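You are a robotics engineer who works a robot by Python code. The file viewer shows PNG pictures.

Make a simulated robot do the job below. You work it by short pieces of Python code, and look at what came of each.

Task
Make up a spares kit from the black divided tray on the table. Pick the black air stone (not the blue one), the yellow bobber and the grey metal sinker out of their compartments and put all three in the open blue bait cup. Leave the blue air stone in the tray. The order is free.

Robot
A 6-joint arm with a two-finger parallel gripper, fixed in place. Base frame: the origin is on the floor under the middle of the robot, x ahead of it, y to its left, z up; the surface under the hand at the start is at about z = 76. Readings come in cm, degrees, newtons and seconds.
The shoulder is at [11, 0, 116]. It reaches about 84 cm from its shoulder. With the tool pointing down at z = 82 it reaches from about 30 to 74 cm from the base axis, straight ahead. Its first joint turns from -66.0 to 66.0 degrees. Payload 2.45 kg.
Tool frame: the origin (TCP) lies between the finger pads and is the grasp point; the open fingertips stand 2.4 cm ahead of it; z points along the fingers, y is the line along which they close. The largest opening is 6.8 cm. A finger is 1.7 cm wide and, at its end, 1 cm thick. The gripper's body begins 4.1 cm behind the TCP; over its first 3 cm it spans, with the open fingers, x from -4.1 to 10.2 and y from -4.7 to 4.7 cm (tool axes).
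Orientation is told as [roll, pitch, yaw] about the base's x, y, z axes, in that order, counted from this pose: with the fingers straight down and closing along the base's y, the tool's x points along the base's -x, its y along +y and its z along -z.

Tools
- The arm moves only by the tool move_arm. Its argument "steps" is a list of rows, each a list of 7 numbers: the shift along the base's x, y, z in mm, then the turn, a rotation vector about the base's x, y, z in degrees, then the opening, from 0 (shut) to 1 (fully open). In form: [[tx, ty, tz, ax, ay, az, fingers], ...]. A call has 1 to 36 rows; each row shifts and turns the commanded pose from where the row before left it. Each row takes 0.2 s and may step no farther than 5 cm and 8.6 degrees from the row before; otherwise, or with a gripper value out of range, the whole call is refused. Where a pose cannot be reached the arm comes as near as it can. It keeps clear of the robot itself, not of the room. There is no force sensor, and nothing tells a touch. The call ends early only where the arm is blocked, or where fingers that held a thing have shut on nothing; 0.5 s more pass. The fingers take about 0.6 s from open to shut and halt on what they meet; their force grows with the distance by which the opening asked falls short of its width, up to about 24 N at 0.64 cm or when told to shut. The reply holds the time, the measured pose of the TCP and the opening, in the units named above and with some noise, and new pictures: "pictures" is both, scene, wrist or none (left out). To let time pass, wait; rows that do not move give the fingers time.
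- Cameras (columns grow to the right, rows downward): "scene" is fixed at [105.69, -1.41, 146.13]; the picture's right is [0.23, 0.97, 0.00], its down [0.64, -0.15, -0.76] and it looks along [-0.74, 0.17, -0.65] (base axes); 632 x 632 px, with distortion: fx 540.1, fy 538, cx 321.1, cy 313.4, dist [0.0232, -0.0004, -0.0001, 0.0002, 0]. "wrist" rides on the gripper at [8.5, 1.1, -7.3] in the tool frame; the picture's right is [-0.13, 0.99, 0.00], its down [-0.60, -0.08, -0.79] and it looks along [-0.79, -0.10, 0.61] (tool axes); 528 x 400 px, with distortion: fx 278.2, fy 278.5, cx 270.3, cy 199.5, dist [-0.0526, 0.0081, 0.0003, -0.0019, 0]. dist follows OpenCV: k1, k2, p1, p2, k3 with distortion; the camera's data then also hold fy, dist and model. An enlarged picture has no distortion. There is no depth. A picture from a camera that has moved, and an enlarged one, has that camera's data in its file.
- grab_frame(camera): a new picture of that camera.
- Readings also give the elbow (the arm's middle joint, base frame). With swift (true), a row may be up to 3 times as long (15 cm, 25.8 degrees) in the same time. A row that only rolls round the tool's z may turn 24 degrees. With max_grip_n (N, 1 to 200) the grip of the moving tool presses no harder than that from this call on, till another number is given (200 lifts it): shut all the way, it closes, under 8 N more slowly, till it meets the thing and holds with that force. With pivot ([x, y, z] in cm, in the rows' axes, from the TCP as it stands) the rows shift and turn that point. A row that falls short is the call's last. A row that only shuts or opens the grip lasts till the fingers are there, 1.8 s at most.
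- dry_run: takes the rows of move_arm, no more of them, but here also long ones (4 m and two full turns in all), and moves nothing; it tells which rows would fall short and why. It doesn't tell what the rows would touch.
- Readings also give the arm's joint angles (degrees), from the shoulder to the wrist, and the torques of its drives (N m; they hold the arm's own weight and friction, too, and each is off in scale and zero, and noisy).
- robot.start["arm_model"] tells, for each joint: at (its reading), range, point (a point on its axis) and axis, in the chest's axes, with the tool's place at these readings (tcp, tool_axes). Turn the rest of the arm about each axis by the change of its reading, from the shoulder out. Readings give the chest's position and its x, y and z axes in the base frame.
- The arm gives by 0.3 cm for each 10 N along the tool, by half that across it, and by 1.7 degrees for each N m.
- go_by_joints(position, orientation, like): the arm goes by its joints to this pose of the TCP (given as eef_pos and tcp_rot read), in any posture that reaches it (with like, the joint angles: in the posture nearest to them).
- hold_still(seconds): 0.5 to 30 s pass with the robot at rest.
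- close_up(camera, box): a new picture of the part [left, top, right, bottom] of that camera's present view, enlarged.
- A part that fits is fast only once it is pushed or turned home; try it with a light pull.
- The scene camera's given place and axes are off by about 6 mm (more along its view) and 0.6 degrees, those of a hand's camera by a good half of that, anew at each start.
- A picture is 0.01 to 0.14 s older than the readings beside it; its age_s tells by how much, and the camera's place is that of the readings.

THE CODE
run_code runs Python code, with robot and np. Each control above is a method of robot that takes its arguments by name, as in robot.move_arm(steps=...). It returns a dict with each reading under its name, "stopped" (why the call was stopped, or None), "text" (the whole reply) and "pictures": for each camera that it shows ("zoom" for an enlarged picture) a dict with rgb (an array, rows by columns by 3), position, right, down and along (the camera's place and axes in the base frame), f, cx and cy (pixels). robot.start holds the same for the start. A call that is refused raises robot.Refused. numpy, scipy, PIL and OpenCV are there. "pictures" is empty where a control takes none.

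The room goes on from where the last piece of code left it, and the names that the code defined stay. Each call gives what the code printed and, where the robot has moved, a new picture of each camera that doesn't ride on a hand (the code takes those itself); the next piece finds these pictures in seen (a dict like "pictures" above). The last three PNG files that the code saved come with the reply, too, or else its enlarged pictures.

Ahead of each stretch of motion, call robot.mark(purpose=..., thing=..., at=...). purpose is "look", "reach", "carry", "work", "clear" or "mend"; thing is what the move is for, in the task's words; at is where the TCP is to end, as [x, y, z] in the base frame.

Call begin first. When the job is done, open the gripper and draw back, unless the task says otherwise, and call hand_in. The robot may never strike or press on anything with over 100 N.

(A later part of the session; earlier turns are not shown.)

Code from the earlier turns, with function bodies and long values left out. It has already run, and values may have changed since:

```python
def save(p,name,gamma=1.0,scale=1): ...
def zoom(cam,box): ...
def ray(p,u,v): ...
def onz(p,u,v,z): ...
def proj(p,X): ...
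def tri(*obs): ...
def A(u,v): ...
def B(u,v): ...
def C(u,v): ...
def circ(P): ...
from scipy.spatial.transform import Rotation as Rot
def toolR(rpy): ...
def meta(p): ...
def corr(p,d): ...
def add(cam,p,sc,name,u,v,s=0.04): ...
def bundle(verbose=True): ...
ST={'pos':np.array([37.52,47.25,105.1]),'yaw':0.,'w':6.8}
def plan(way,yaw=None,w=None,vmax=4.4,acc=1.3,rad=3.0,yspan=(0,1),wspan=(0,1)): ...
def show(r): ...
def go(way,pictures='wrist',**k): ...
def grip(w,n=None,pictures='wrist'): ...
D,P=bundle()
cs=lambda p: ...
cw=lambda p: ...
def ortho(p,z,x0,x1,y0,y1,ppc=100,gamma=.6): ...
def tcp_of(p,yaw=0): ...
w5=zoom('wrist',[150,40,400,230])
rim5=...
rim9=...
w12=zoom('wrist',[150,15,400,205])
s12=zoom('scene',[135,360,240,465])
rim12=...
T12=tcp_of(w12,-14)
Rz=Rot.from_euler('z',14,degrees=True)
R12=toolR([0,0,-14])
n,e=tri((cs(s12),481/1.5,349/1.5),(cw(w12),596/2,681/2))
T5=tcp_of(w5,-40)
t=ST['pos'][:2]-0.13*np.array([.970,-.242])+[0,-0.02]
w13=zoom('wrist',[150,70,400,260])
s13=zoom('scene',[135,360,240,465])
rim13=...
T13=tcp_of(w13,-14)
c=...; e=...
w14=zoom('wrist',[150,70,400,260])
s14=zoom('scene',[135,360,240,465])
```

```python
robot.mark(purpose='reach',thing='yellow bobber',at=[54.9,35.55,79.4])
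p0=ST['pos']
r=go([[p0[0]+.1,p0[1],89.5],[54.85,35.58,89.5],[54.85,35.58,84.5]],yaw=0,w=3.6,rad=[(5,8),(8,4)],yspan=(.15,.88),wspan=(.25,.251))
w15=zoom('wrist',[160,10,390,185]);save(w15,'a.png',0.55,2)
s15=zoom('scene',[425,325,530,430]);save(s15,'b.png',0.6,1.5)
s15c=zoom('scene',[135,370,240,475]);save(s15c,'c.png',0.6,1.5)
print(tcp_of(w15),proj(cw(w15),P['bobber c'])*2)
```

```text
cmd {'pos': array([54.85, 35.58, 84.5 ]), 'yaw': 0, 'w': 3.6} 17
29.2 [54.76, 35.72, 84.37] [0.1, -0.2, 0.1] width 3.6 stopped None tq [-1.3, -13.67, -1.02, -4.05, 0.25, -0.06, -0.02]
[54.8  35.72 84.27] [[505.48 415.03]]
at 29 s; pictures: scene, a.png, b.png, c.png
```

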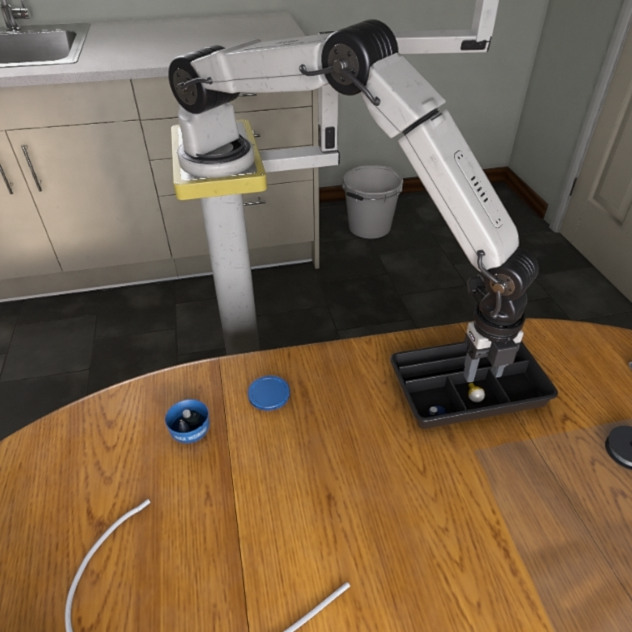

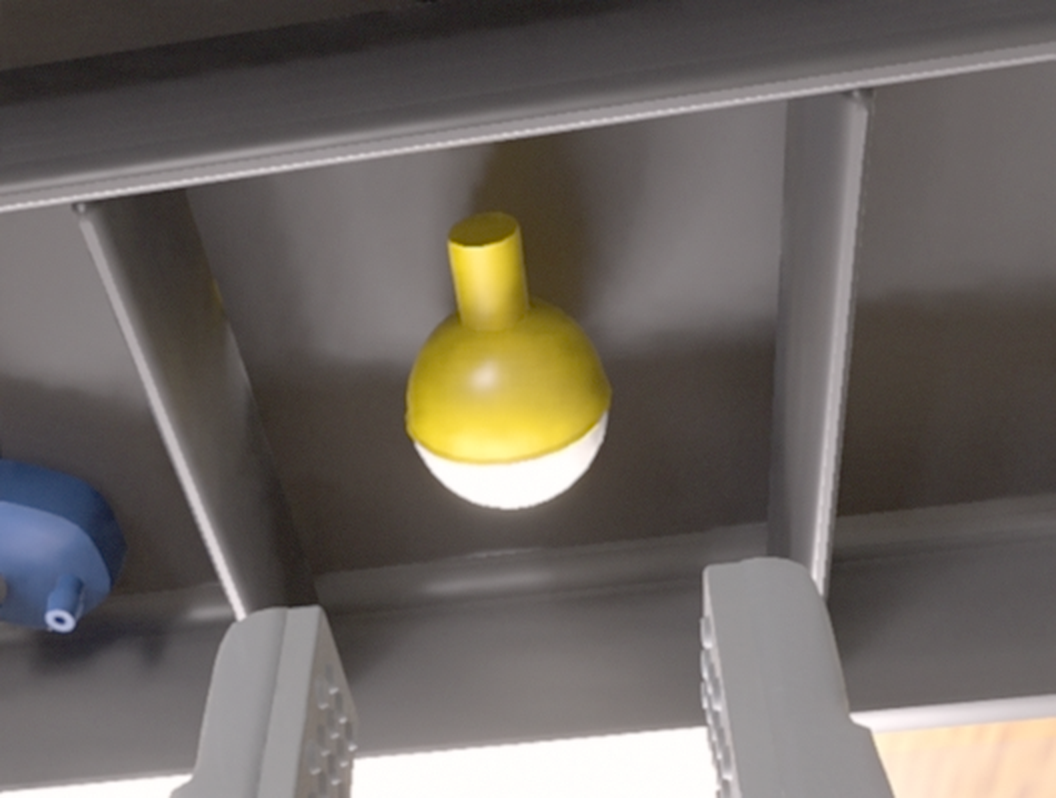

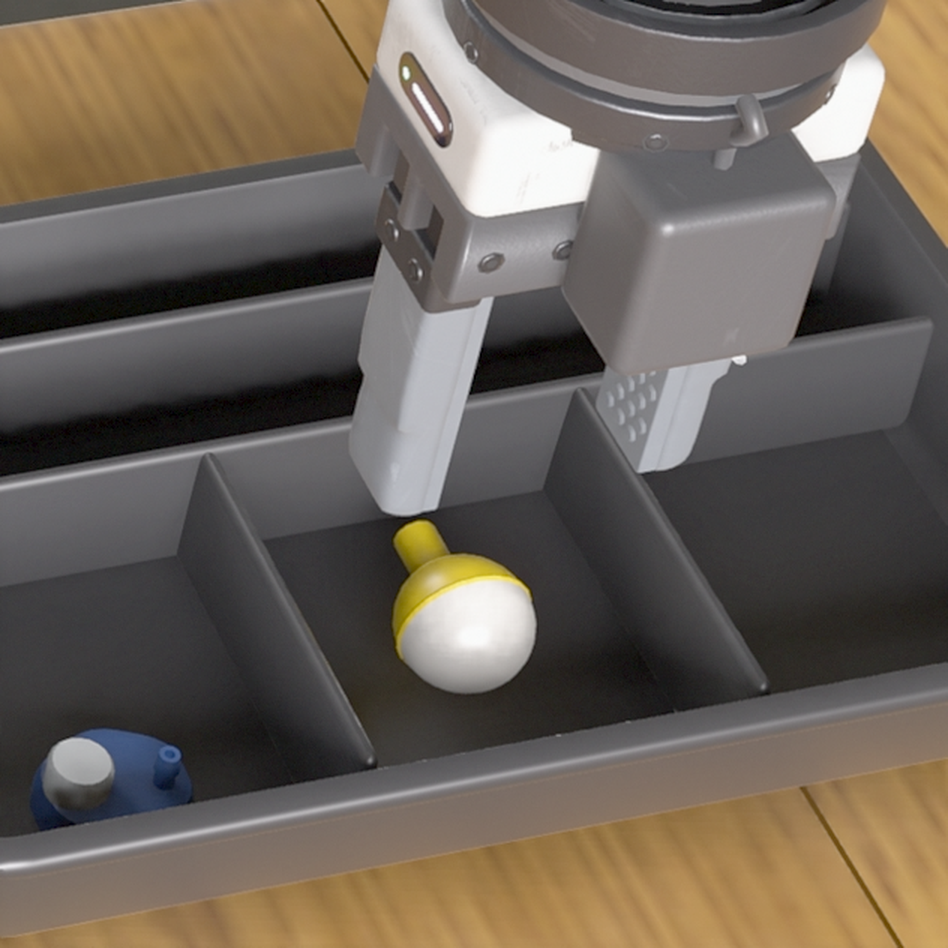

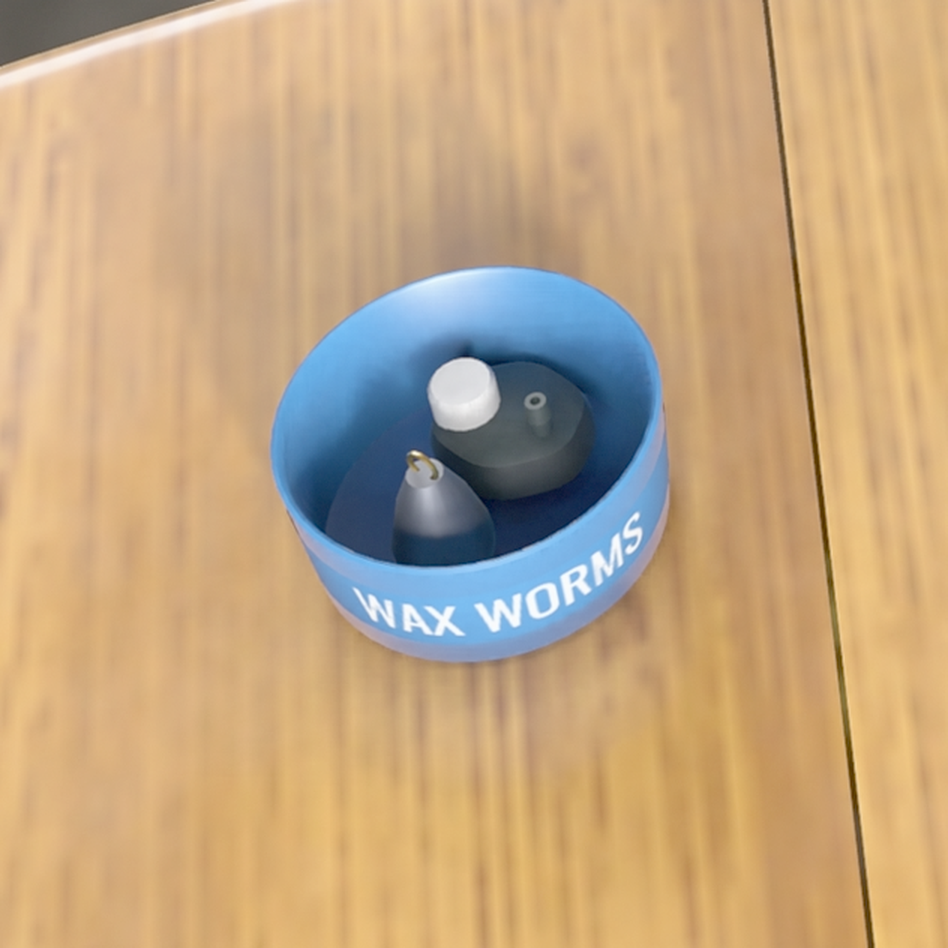

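```python
robot.mark(purpose='reach',thing='yellow bobber',at=[54.88,35.5,79.4])
r=go([[54.88,35.46,79.42]],acc=0.7,vmax=2.0)
w16=zoom('wrist',[190,80,370,215]);save(w16,'c.png',0.55,2)
r=grip(0,n=9)
w17=zoom('wrist',[190,80,370,215]);save(w17,'a.png',0.55,2)
s17=zoom('scene',[425,325,530,430]);save(s17,'b.png',0.6,1.5)
rim15=[(u+2.5,v-2) for u,v in rim9]
cc=circ([onz(cs(s15c),u/1.5,v/1.5,78.9) for u,v in rim15])[0];print(cc)
for k,uv,z in(('ring',(422,464),78.87),('cyl',(461,380),77.9),('nozzle',(535,401),78.04),('stone top near vertex',(492,468),77.15),('stone top far vertex',(528,362),77.15),('stone top +y',(584,415),77.15),('stone bottom near vertex',(505,501),76.2)):
    print(k,onz(cs(s15c),uv[0]/1.5,uv[1]/1.5,z)-[cc[0],cc[1],76.15])
```

```text
cmd {'pos': array([54.88, 35.46, 79.42]), 'yaw': 0, 'w': 3.6} 6
30.9 [54.95, 35.39, 79.36] [0.1, -0.2, 0.1] width 3.6 stopped None tq [-0.61, -14.21, -1.12, -3.54, 0.14, 0.02, 0.06]
32.4 [54.97, 35.35, 79.39] [0.1, -0.2, 0.1] width 2.36 stopped None tq [-0.91, -13.67, -1.09, -4.15, 0.19, 0.01, 0.01]
[ 50.28 -10.64   3.27]
ring [ 0.9  -0.8   2.72]
cyl [-1.59 -0.22  1.75]
nozzle [-0.73  1.04  1.89]
stone top near vertex [-0.15  0.14  1.  ]
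stone top far vertex [-2.38  0.85  1.  ]
stone top +y [-0.97  1.76  1.  ]
stone bottom near vertex [-0.15  0.21  0.05]
at 32 s; pictures: scene, c.png, a.png, b.png
```

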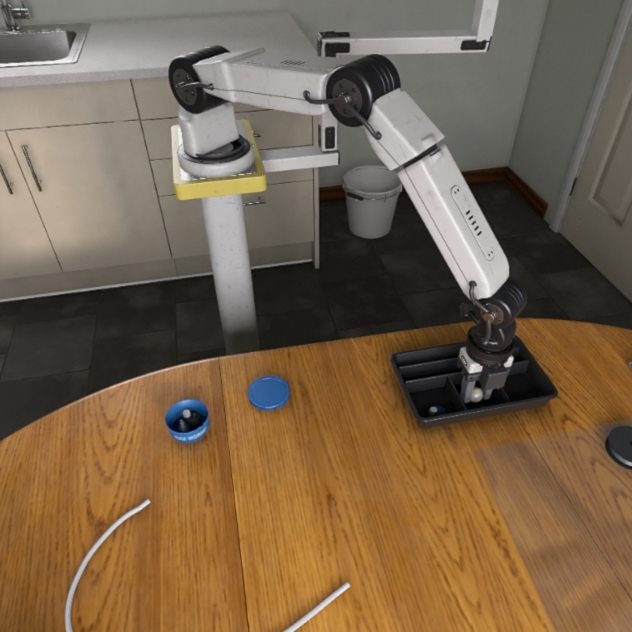

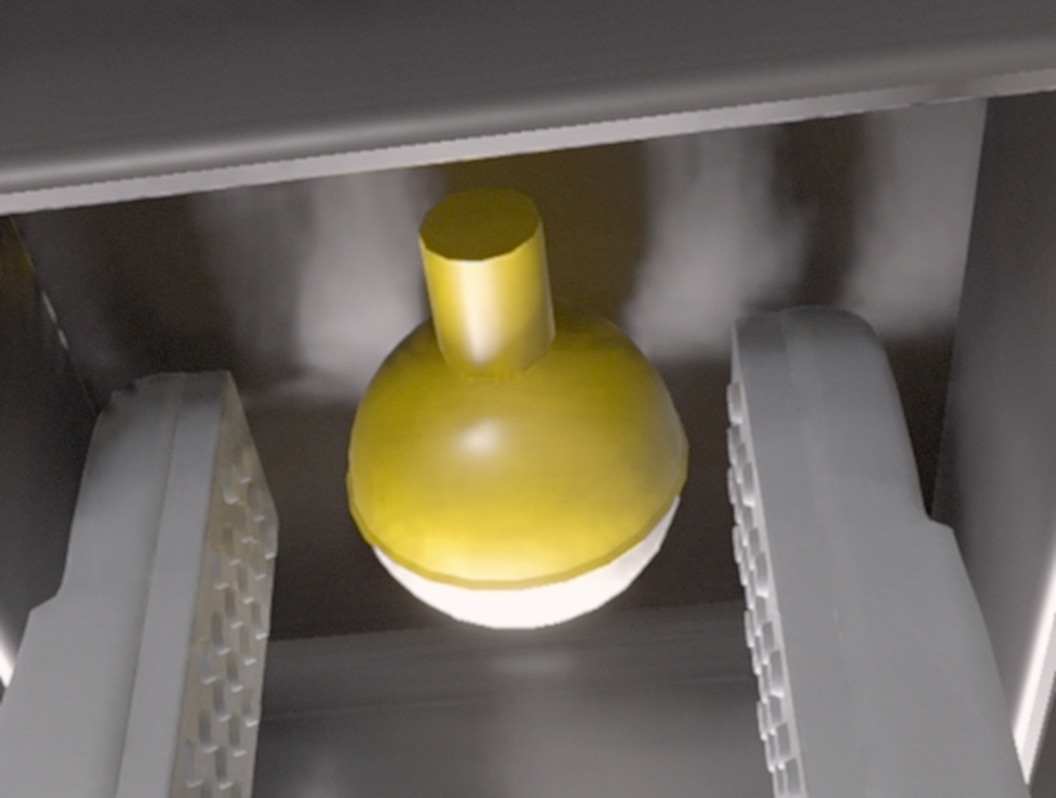

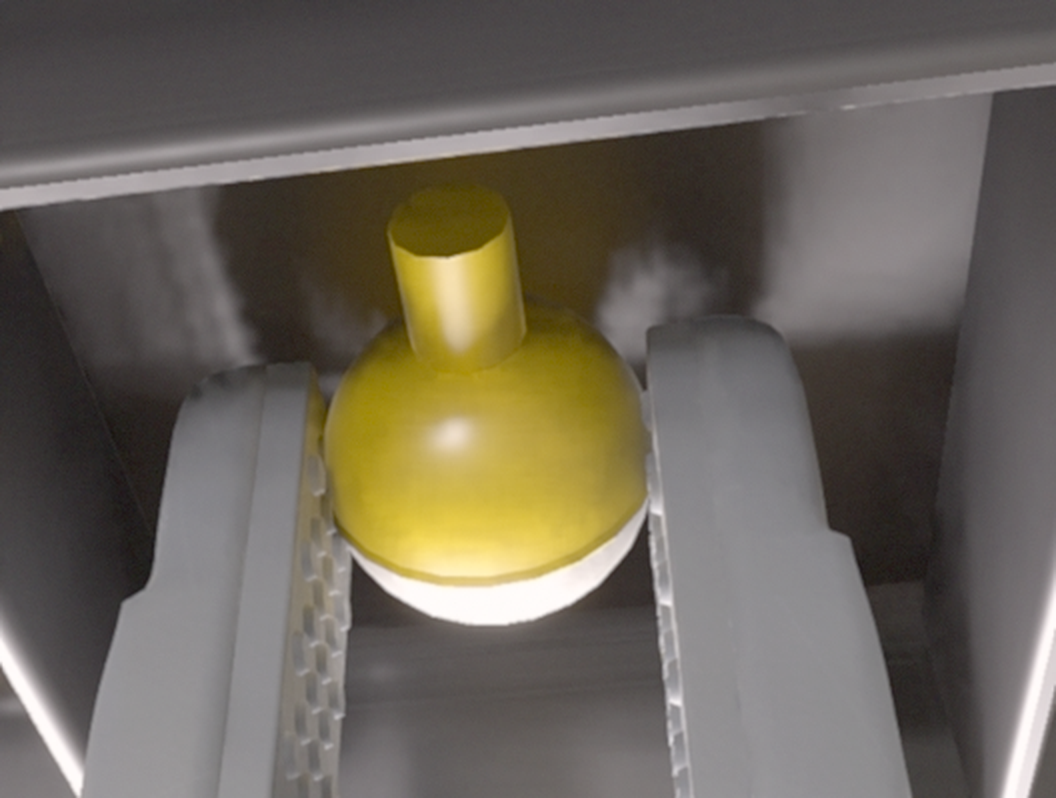

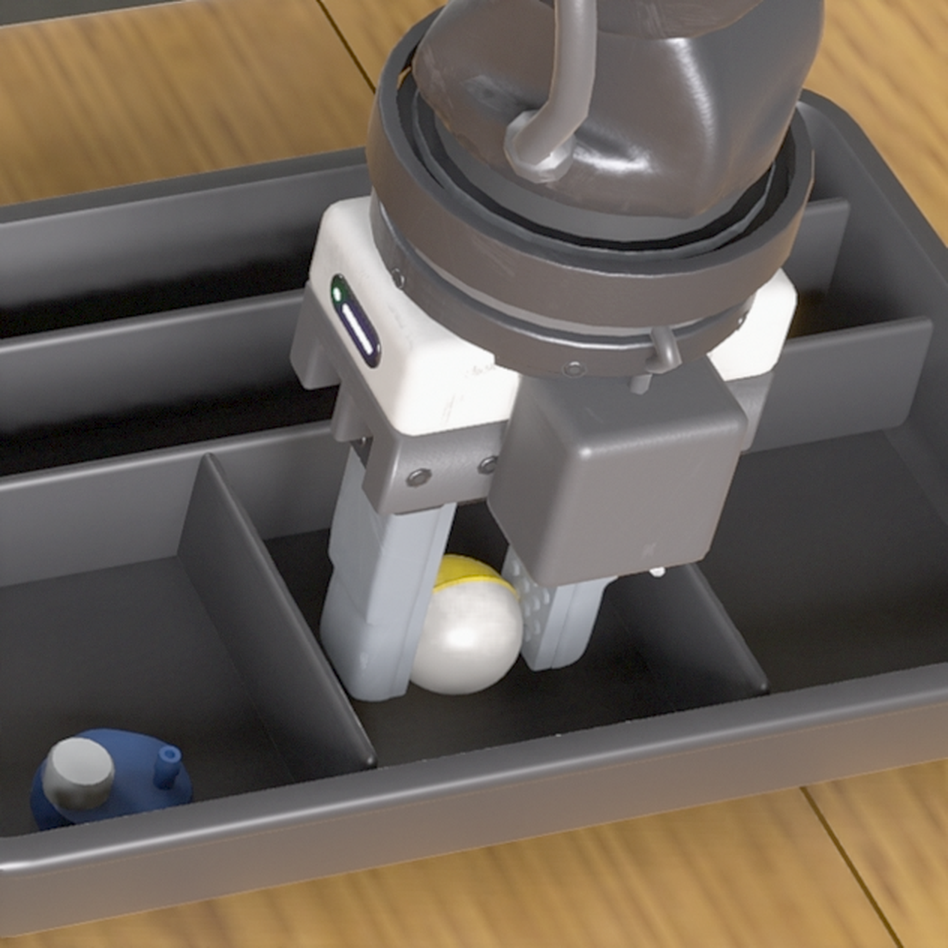

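```python
robot.mark(purpose='carry',thing='yellow bobber',at=[51.3,-9.35,81.55])
p0=ST['pos']
way=[[p0[0],p0[1],89.5],[51.27,-9.33,89.5],[51.27,-9.33,83.3]]
kw=dict(yaw=48,rad=[(5,8),(8,4)],yspan=(.15,.9))
rows,_,X=plan(way,**kw);d=robot.dry_run(steps=rows)['text'];print(d,np.abs(np.array(rows)[:,5]).max())
if 'every row' in d:
    r=go(way,**kw)
    w18=zoom('wrist',[150,5,400,195]);save(w18,'a.png',0.55,2)
    s18=zoom('scene',[145,360,250,465]);save(s18,'b.png',0.65,1.5)
    print(tcp_of(w18,48))
```

```text
every row is in reach 4.6855241264559115
cmd {'pos': array([51.27, -9.33, 83.3 ]), 'yaw': 48, 'w': 0} 17
36.2 [51.14, -9.41, 83.24] [0.0, 0.0, 48.2] width 2.36 stopped None tq [-1.54, -10.66, -1.17, -2.33, 0.23, -0.05, 0.09]
[51.27 -9.31 83.19]
at 36 s; pictures: scene, a.png, b.png
```

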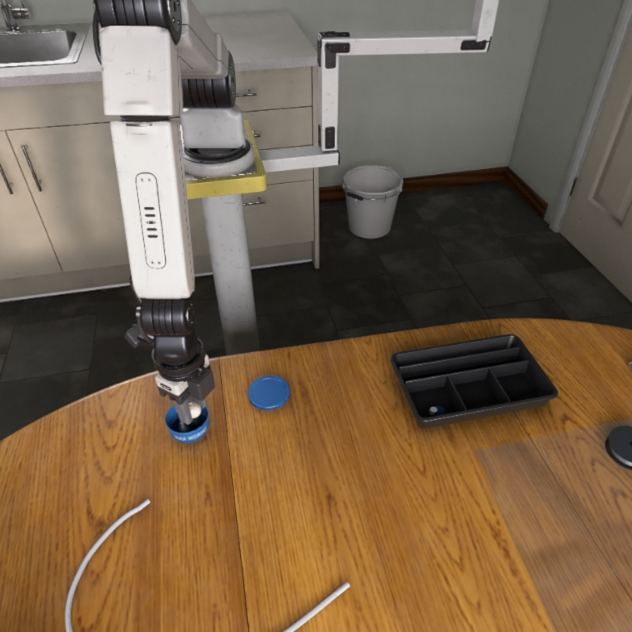

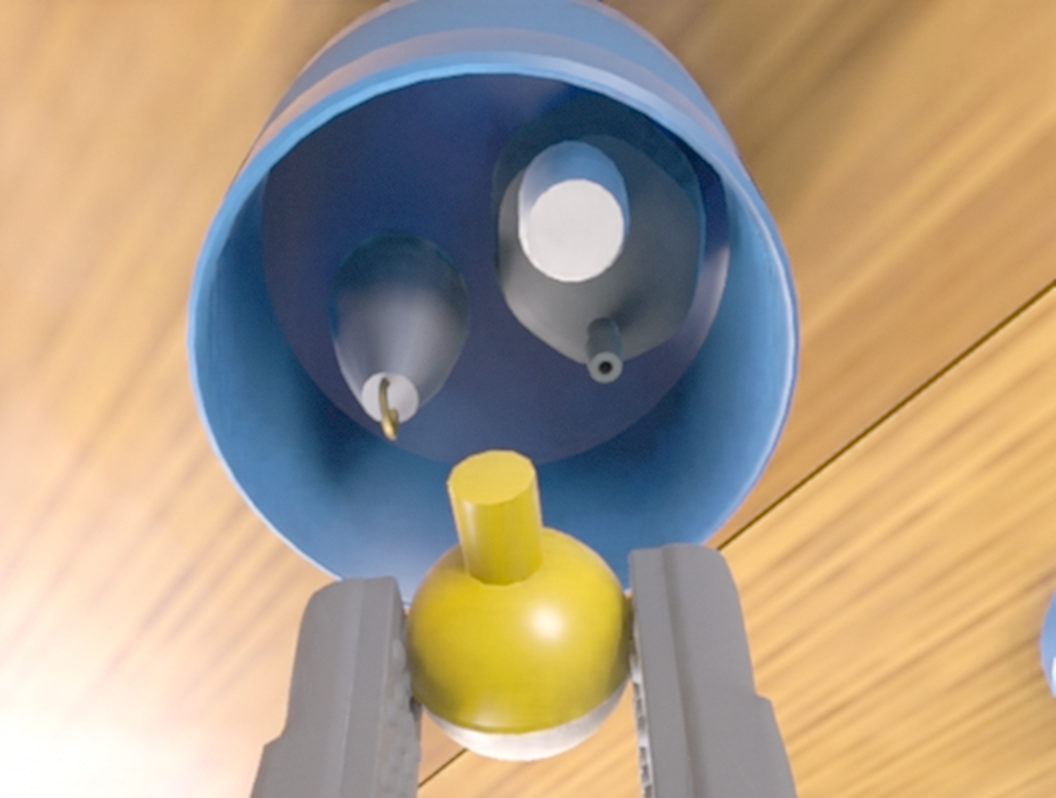

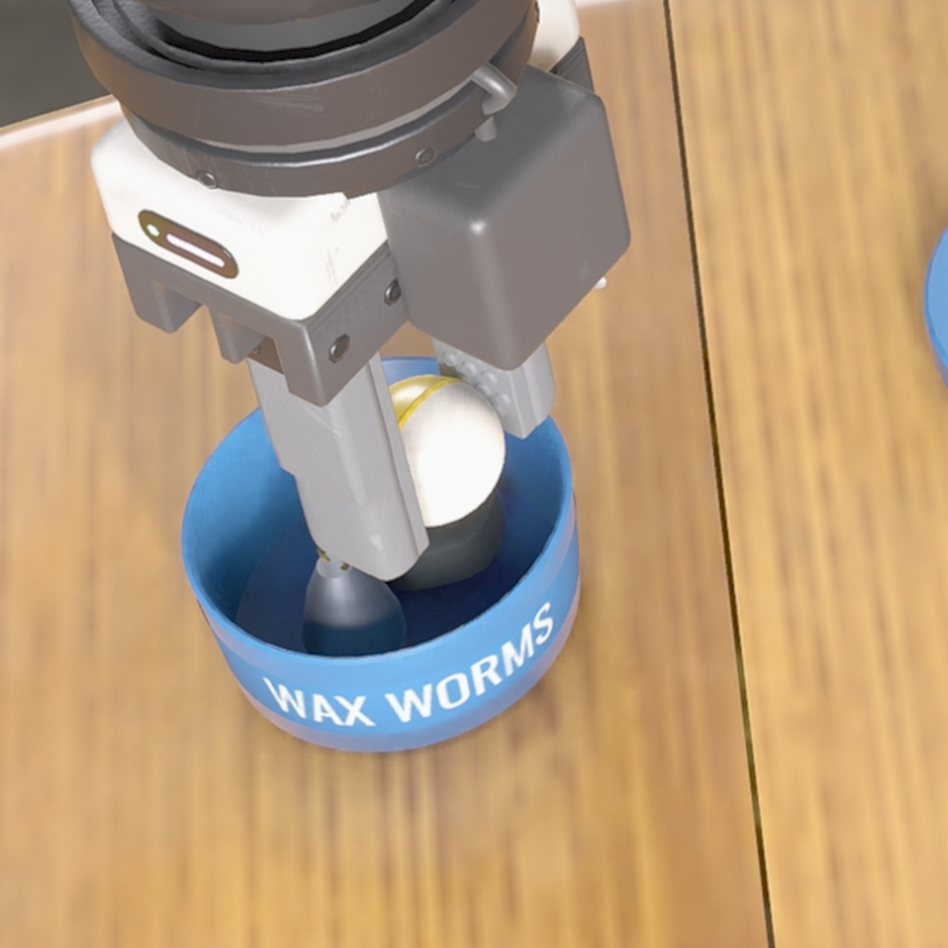

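```python
rim18=[(187,330),(200,255),(245,168),(310,107),(400,66),(490,52),(590,65),(680,108),(745,170),(790,270),(800,340),(785,420),(750,495),(715,537),(340,579),(280,540),(225,470),(198,400)]
T18=tcp_of(w18,48);Rz2=Rot.from_euler('z',-48,degrees=True)
for z in (78.8,78.9,79.0):
    c,e=circ([onz(cw(w18),u/2,v/2,z) for u,v in rim18]);print(z,c,e,'rel',Rz2.apply([c[0]-T18[0],c[1]-T18[1],0]))
for k,uv,z in(('ring',(389,412),78.87),('cyl',(574,230),77.9),('nozzle',(605,367),78.04)):
    print(k,Rz2.apply(onz(cw(w18),uv[0]/2,uv[1]/2,z)-T18))
b,e=tri((cw(w18),521/2,644/2),(cs(s18),429/1.5,451/1.5));print('bobber',b,e,Rz2.apply(b-T18))
```

```text
78.8 [ 50.27 -10.48   3.35] 0.0340998794163383 rel [-1.53 -0.04  0.  ]
78.9 [ 50.22 -10.52   3.33] 0.033799979502927346 rel [-1.59 -0.03  0.  ]
79.0 [ 50.18 -10.56   3.3 ] 0.03350007957752199 rel [-1.65 -0.02  0.  ]
ring [-1.52 -1.24 -4.32]
cyl [-2.8   0.98 -5.29]
nozzle [-1.26  1.22 -5.15]
bobber [51.22 -9.39 81.22] [0.09, 0.09] [-0.08 -0.02 -1.97]
at 36 s; pictures: none, as the robot has not moved
```

```python
robot.mark(purpose='carry',thing='yellow bobber',at=[51.3,-9.28,81.55])
r=go([[51.31,-9.28,81.6]],acc=0.5,vmax=1.2)
w19=zoom('wrist',[150,30,400,220]);save(w19,'c.png',0.55,2)
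robot.mark(purpose='clear',thing='yellow bobber',at=[51.3,-9.28,81.55])
r=grip(3.0)
w20=zoom('wrist',[150,30,400,220]);save(w20,'a.png',0.55,2)
s20=zoom('scene',[145,360,250,465]);save(s20,'b.png',0.65,1.5)
```

```text
cmd {'pos': array([51.31, -9.28, 81.6 ]), 'yaw': 48, 'w': 0} 4
37.2 [51.46, -9.23, 81.56] [0.1, 0.0, 48.1] width 2.36 stopped None tq [-0.47, -10.88, -1.15, -2.29, 0.21, 0.09, -0.04]
37.8 [51.46, -9.24, 81.56] [0.1, 0.0, 48.1] width 3.04 stopped None tq [-1.0, -10.9, -1.3, -2.38, 0.16, 0.0, 0.03]
at 38 s; pictures: scene, c.png, a.png, b.png
```

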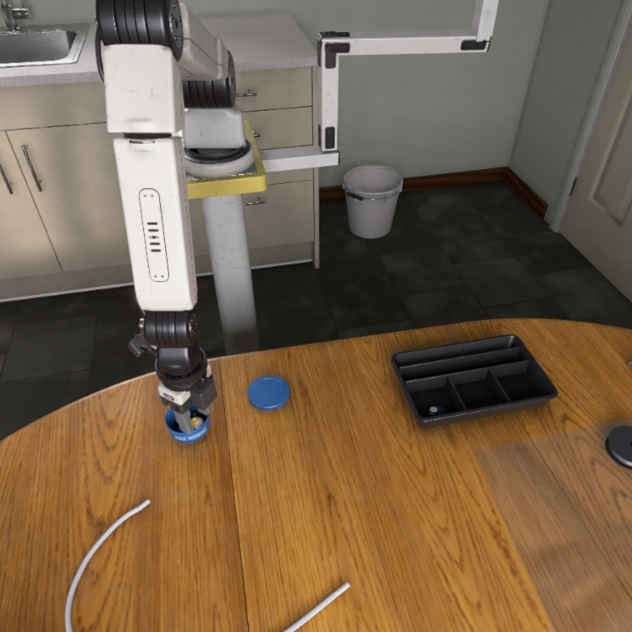

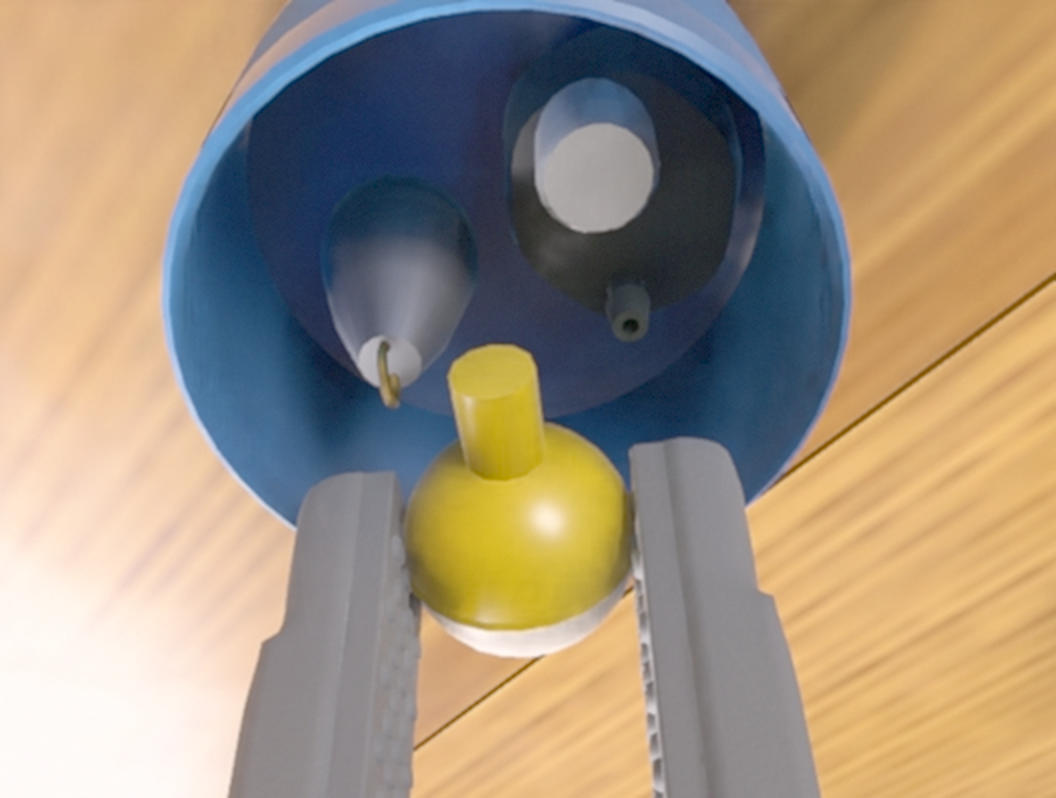

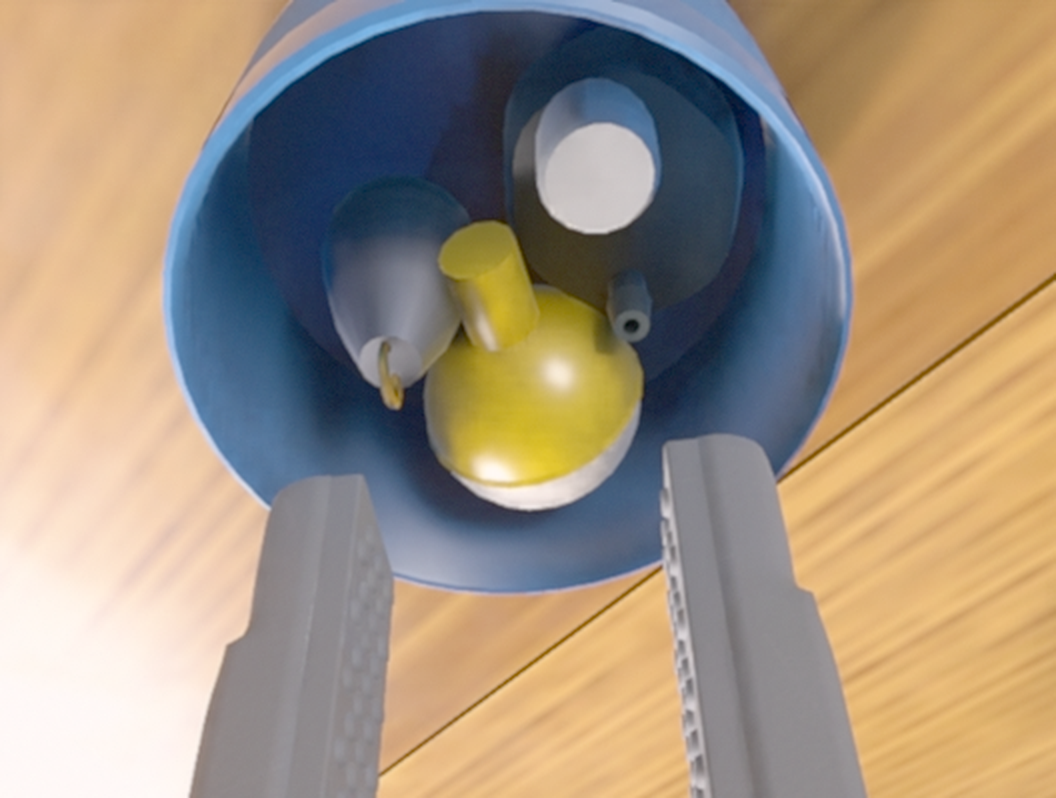

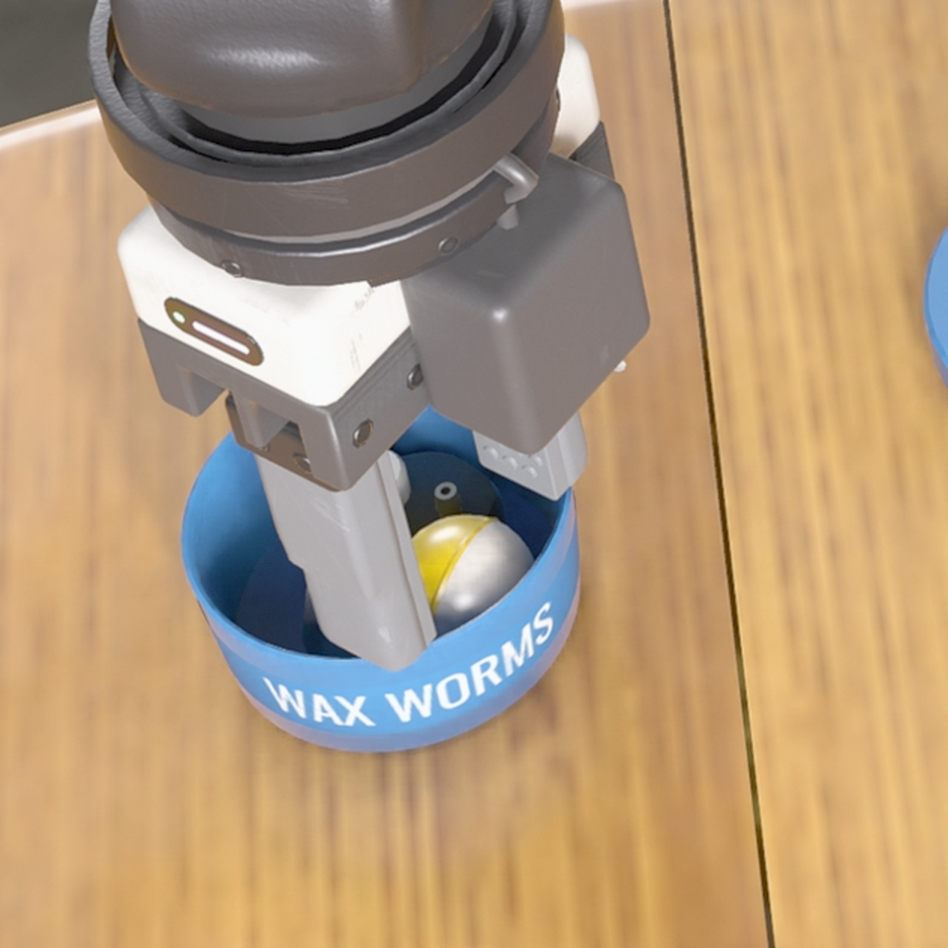

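```python
robot.mark(purpose='clear',thing='blue bait cup',at=[48.0,-9.3,97.0])
p0=ST['pos']
r=go([[p0[0],p0[1],88],[48.0,-9.3,97]],w=6.8,rad=[(3,4)],wspan=(.08,.6))
sf=zoom('scene',[135,370,240,475]);save(sf,'a.png',0.7,1.5)
st=zoom('scene',[385,310,565,450]);save(st,'b.png',0.7,1.3)
print(tri((cw(w20),533/2,396/2),(cs(s20),462/1.5,587/1.5)))
```

```text
cmd {'pos': array([48. , -9.3, 97. ]), 'yaw': 48, 'w': 6.8} 7
39.6 [48.24, -9.23, 97.03] [0.0, 0.0, 48.1] width 6.78 stopped None tq [-0.47, -8.67, -1.02, -3.45, 0.17, 0.06, -0.04]
(array([51.2 , -9.43, 77.47]), [0.06, 0.06])
at 40 s; pictures: scene, a.png, b.png
```

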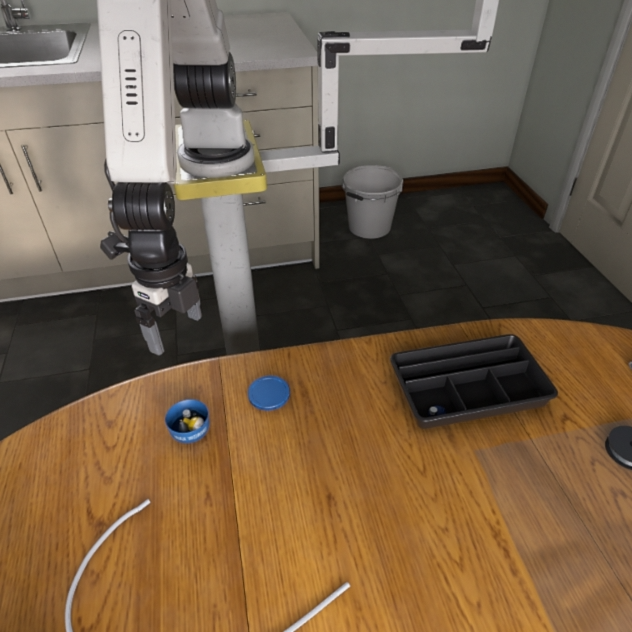

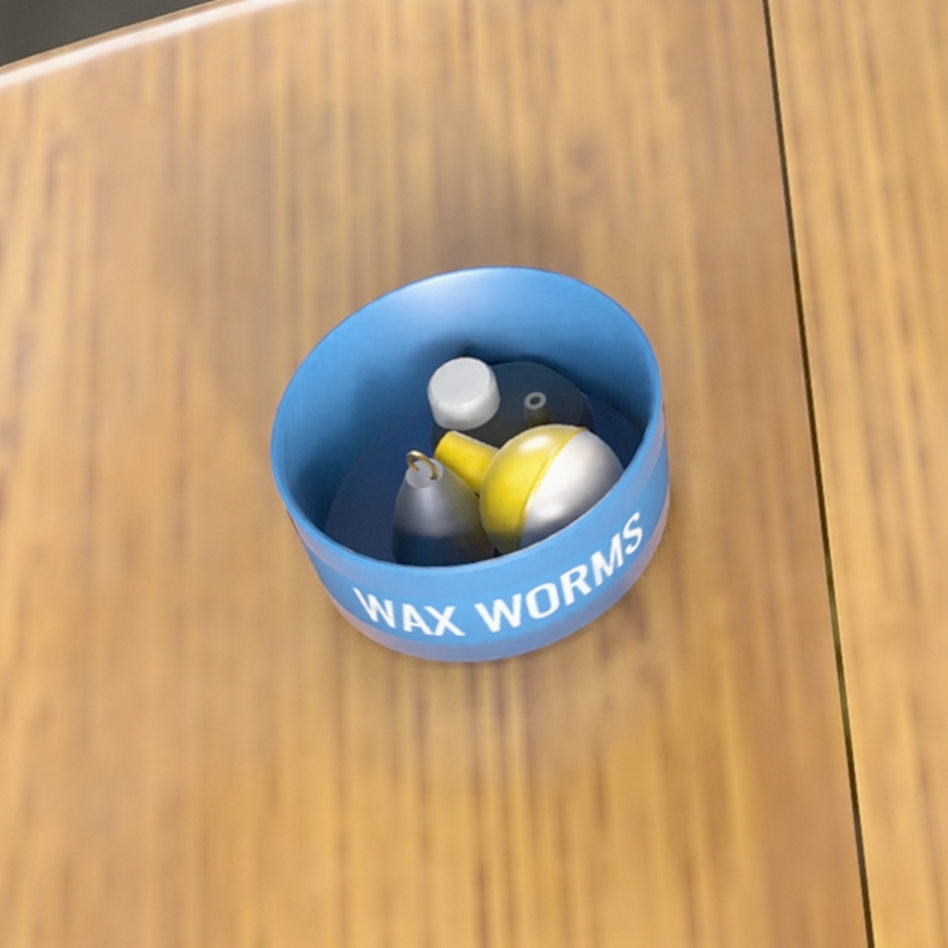

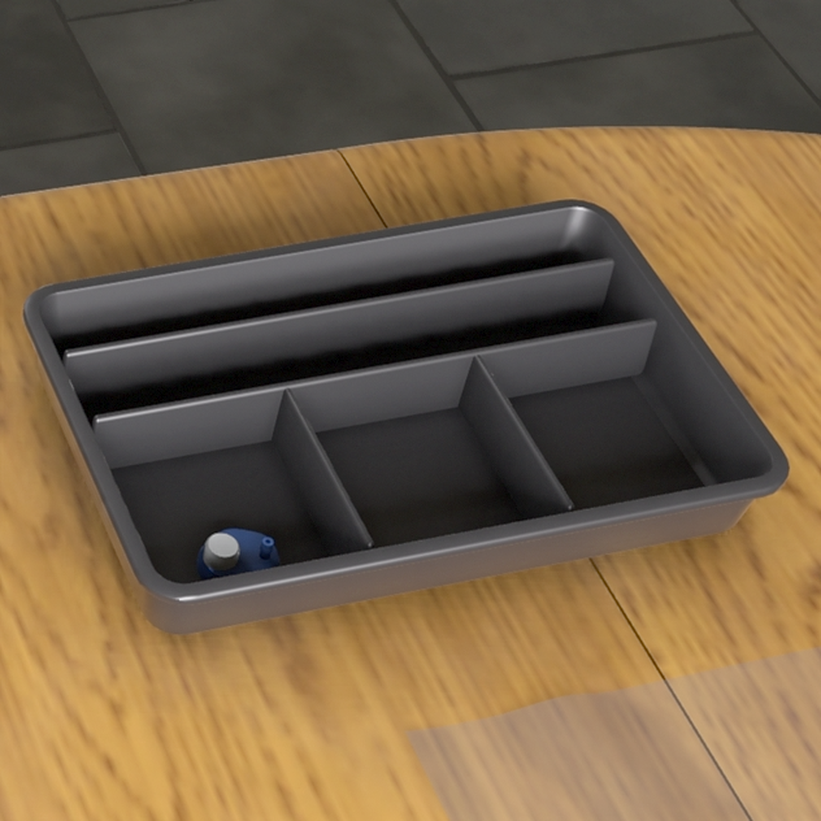

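Request:
hand_in()

```text
Handed in.
```

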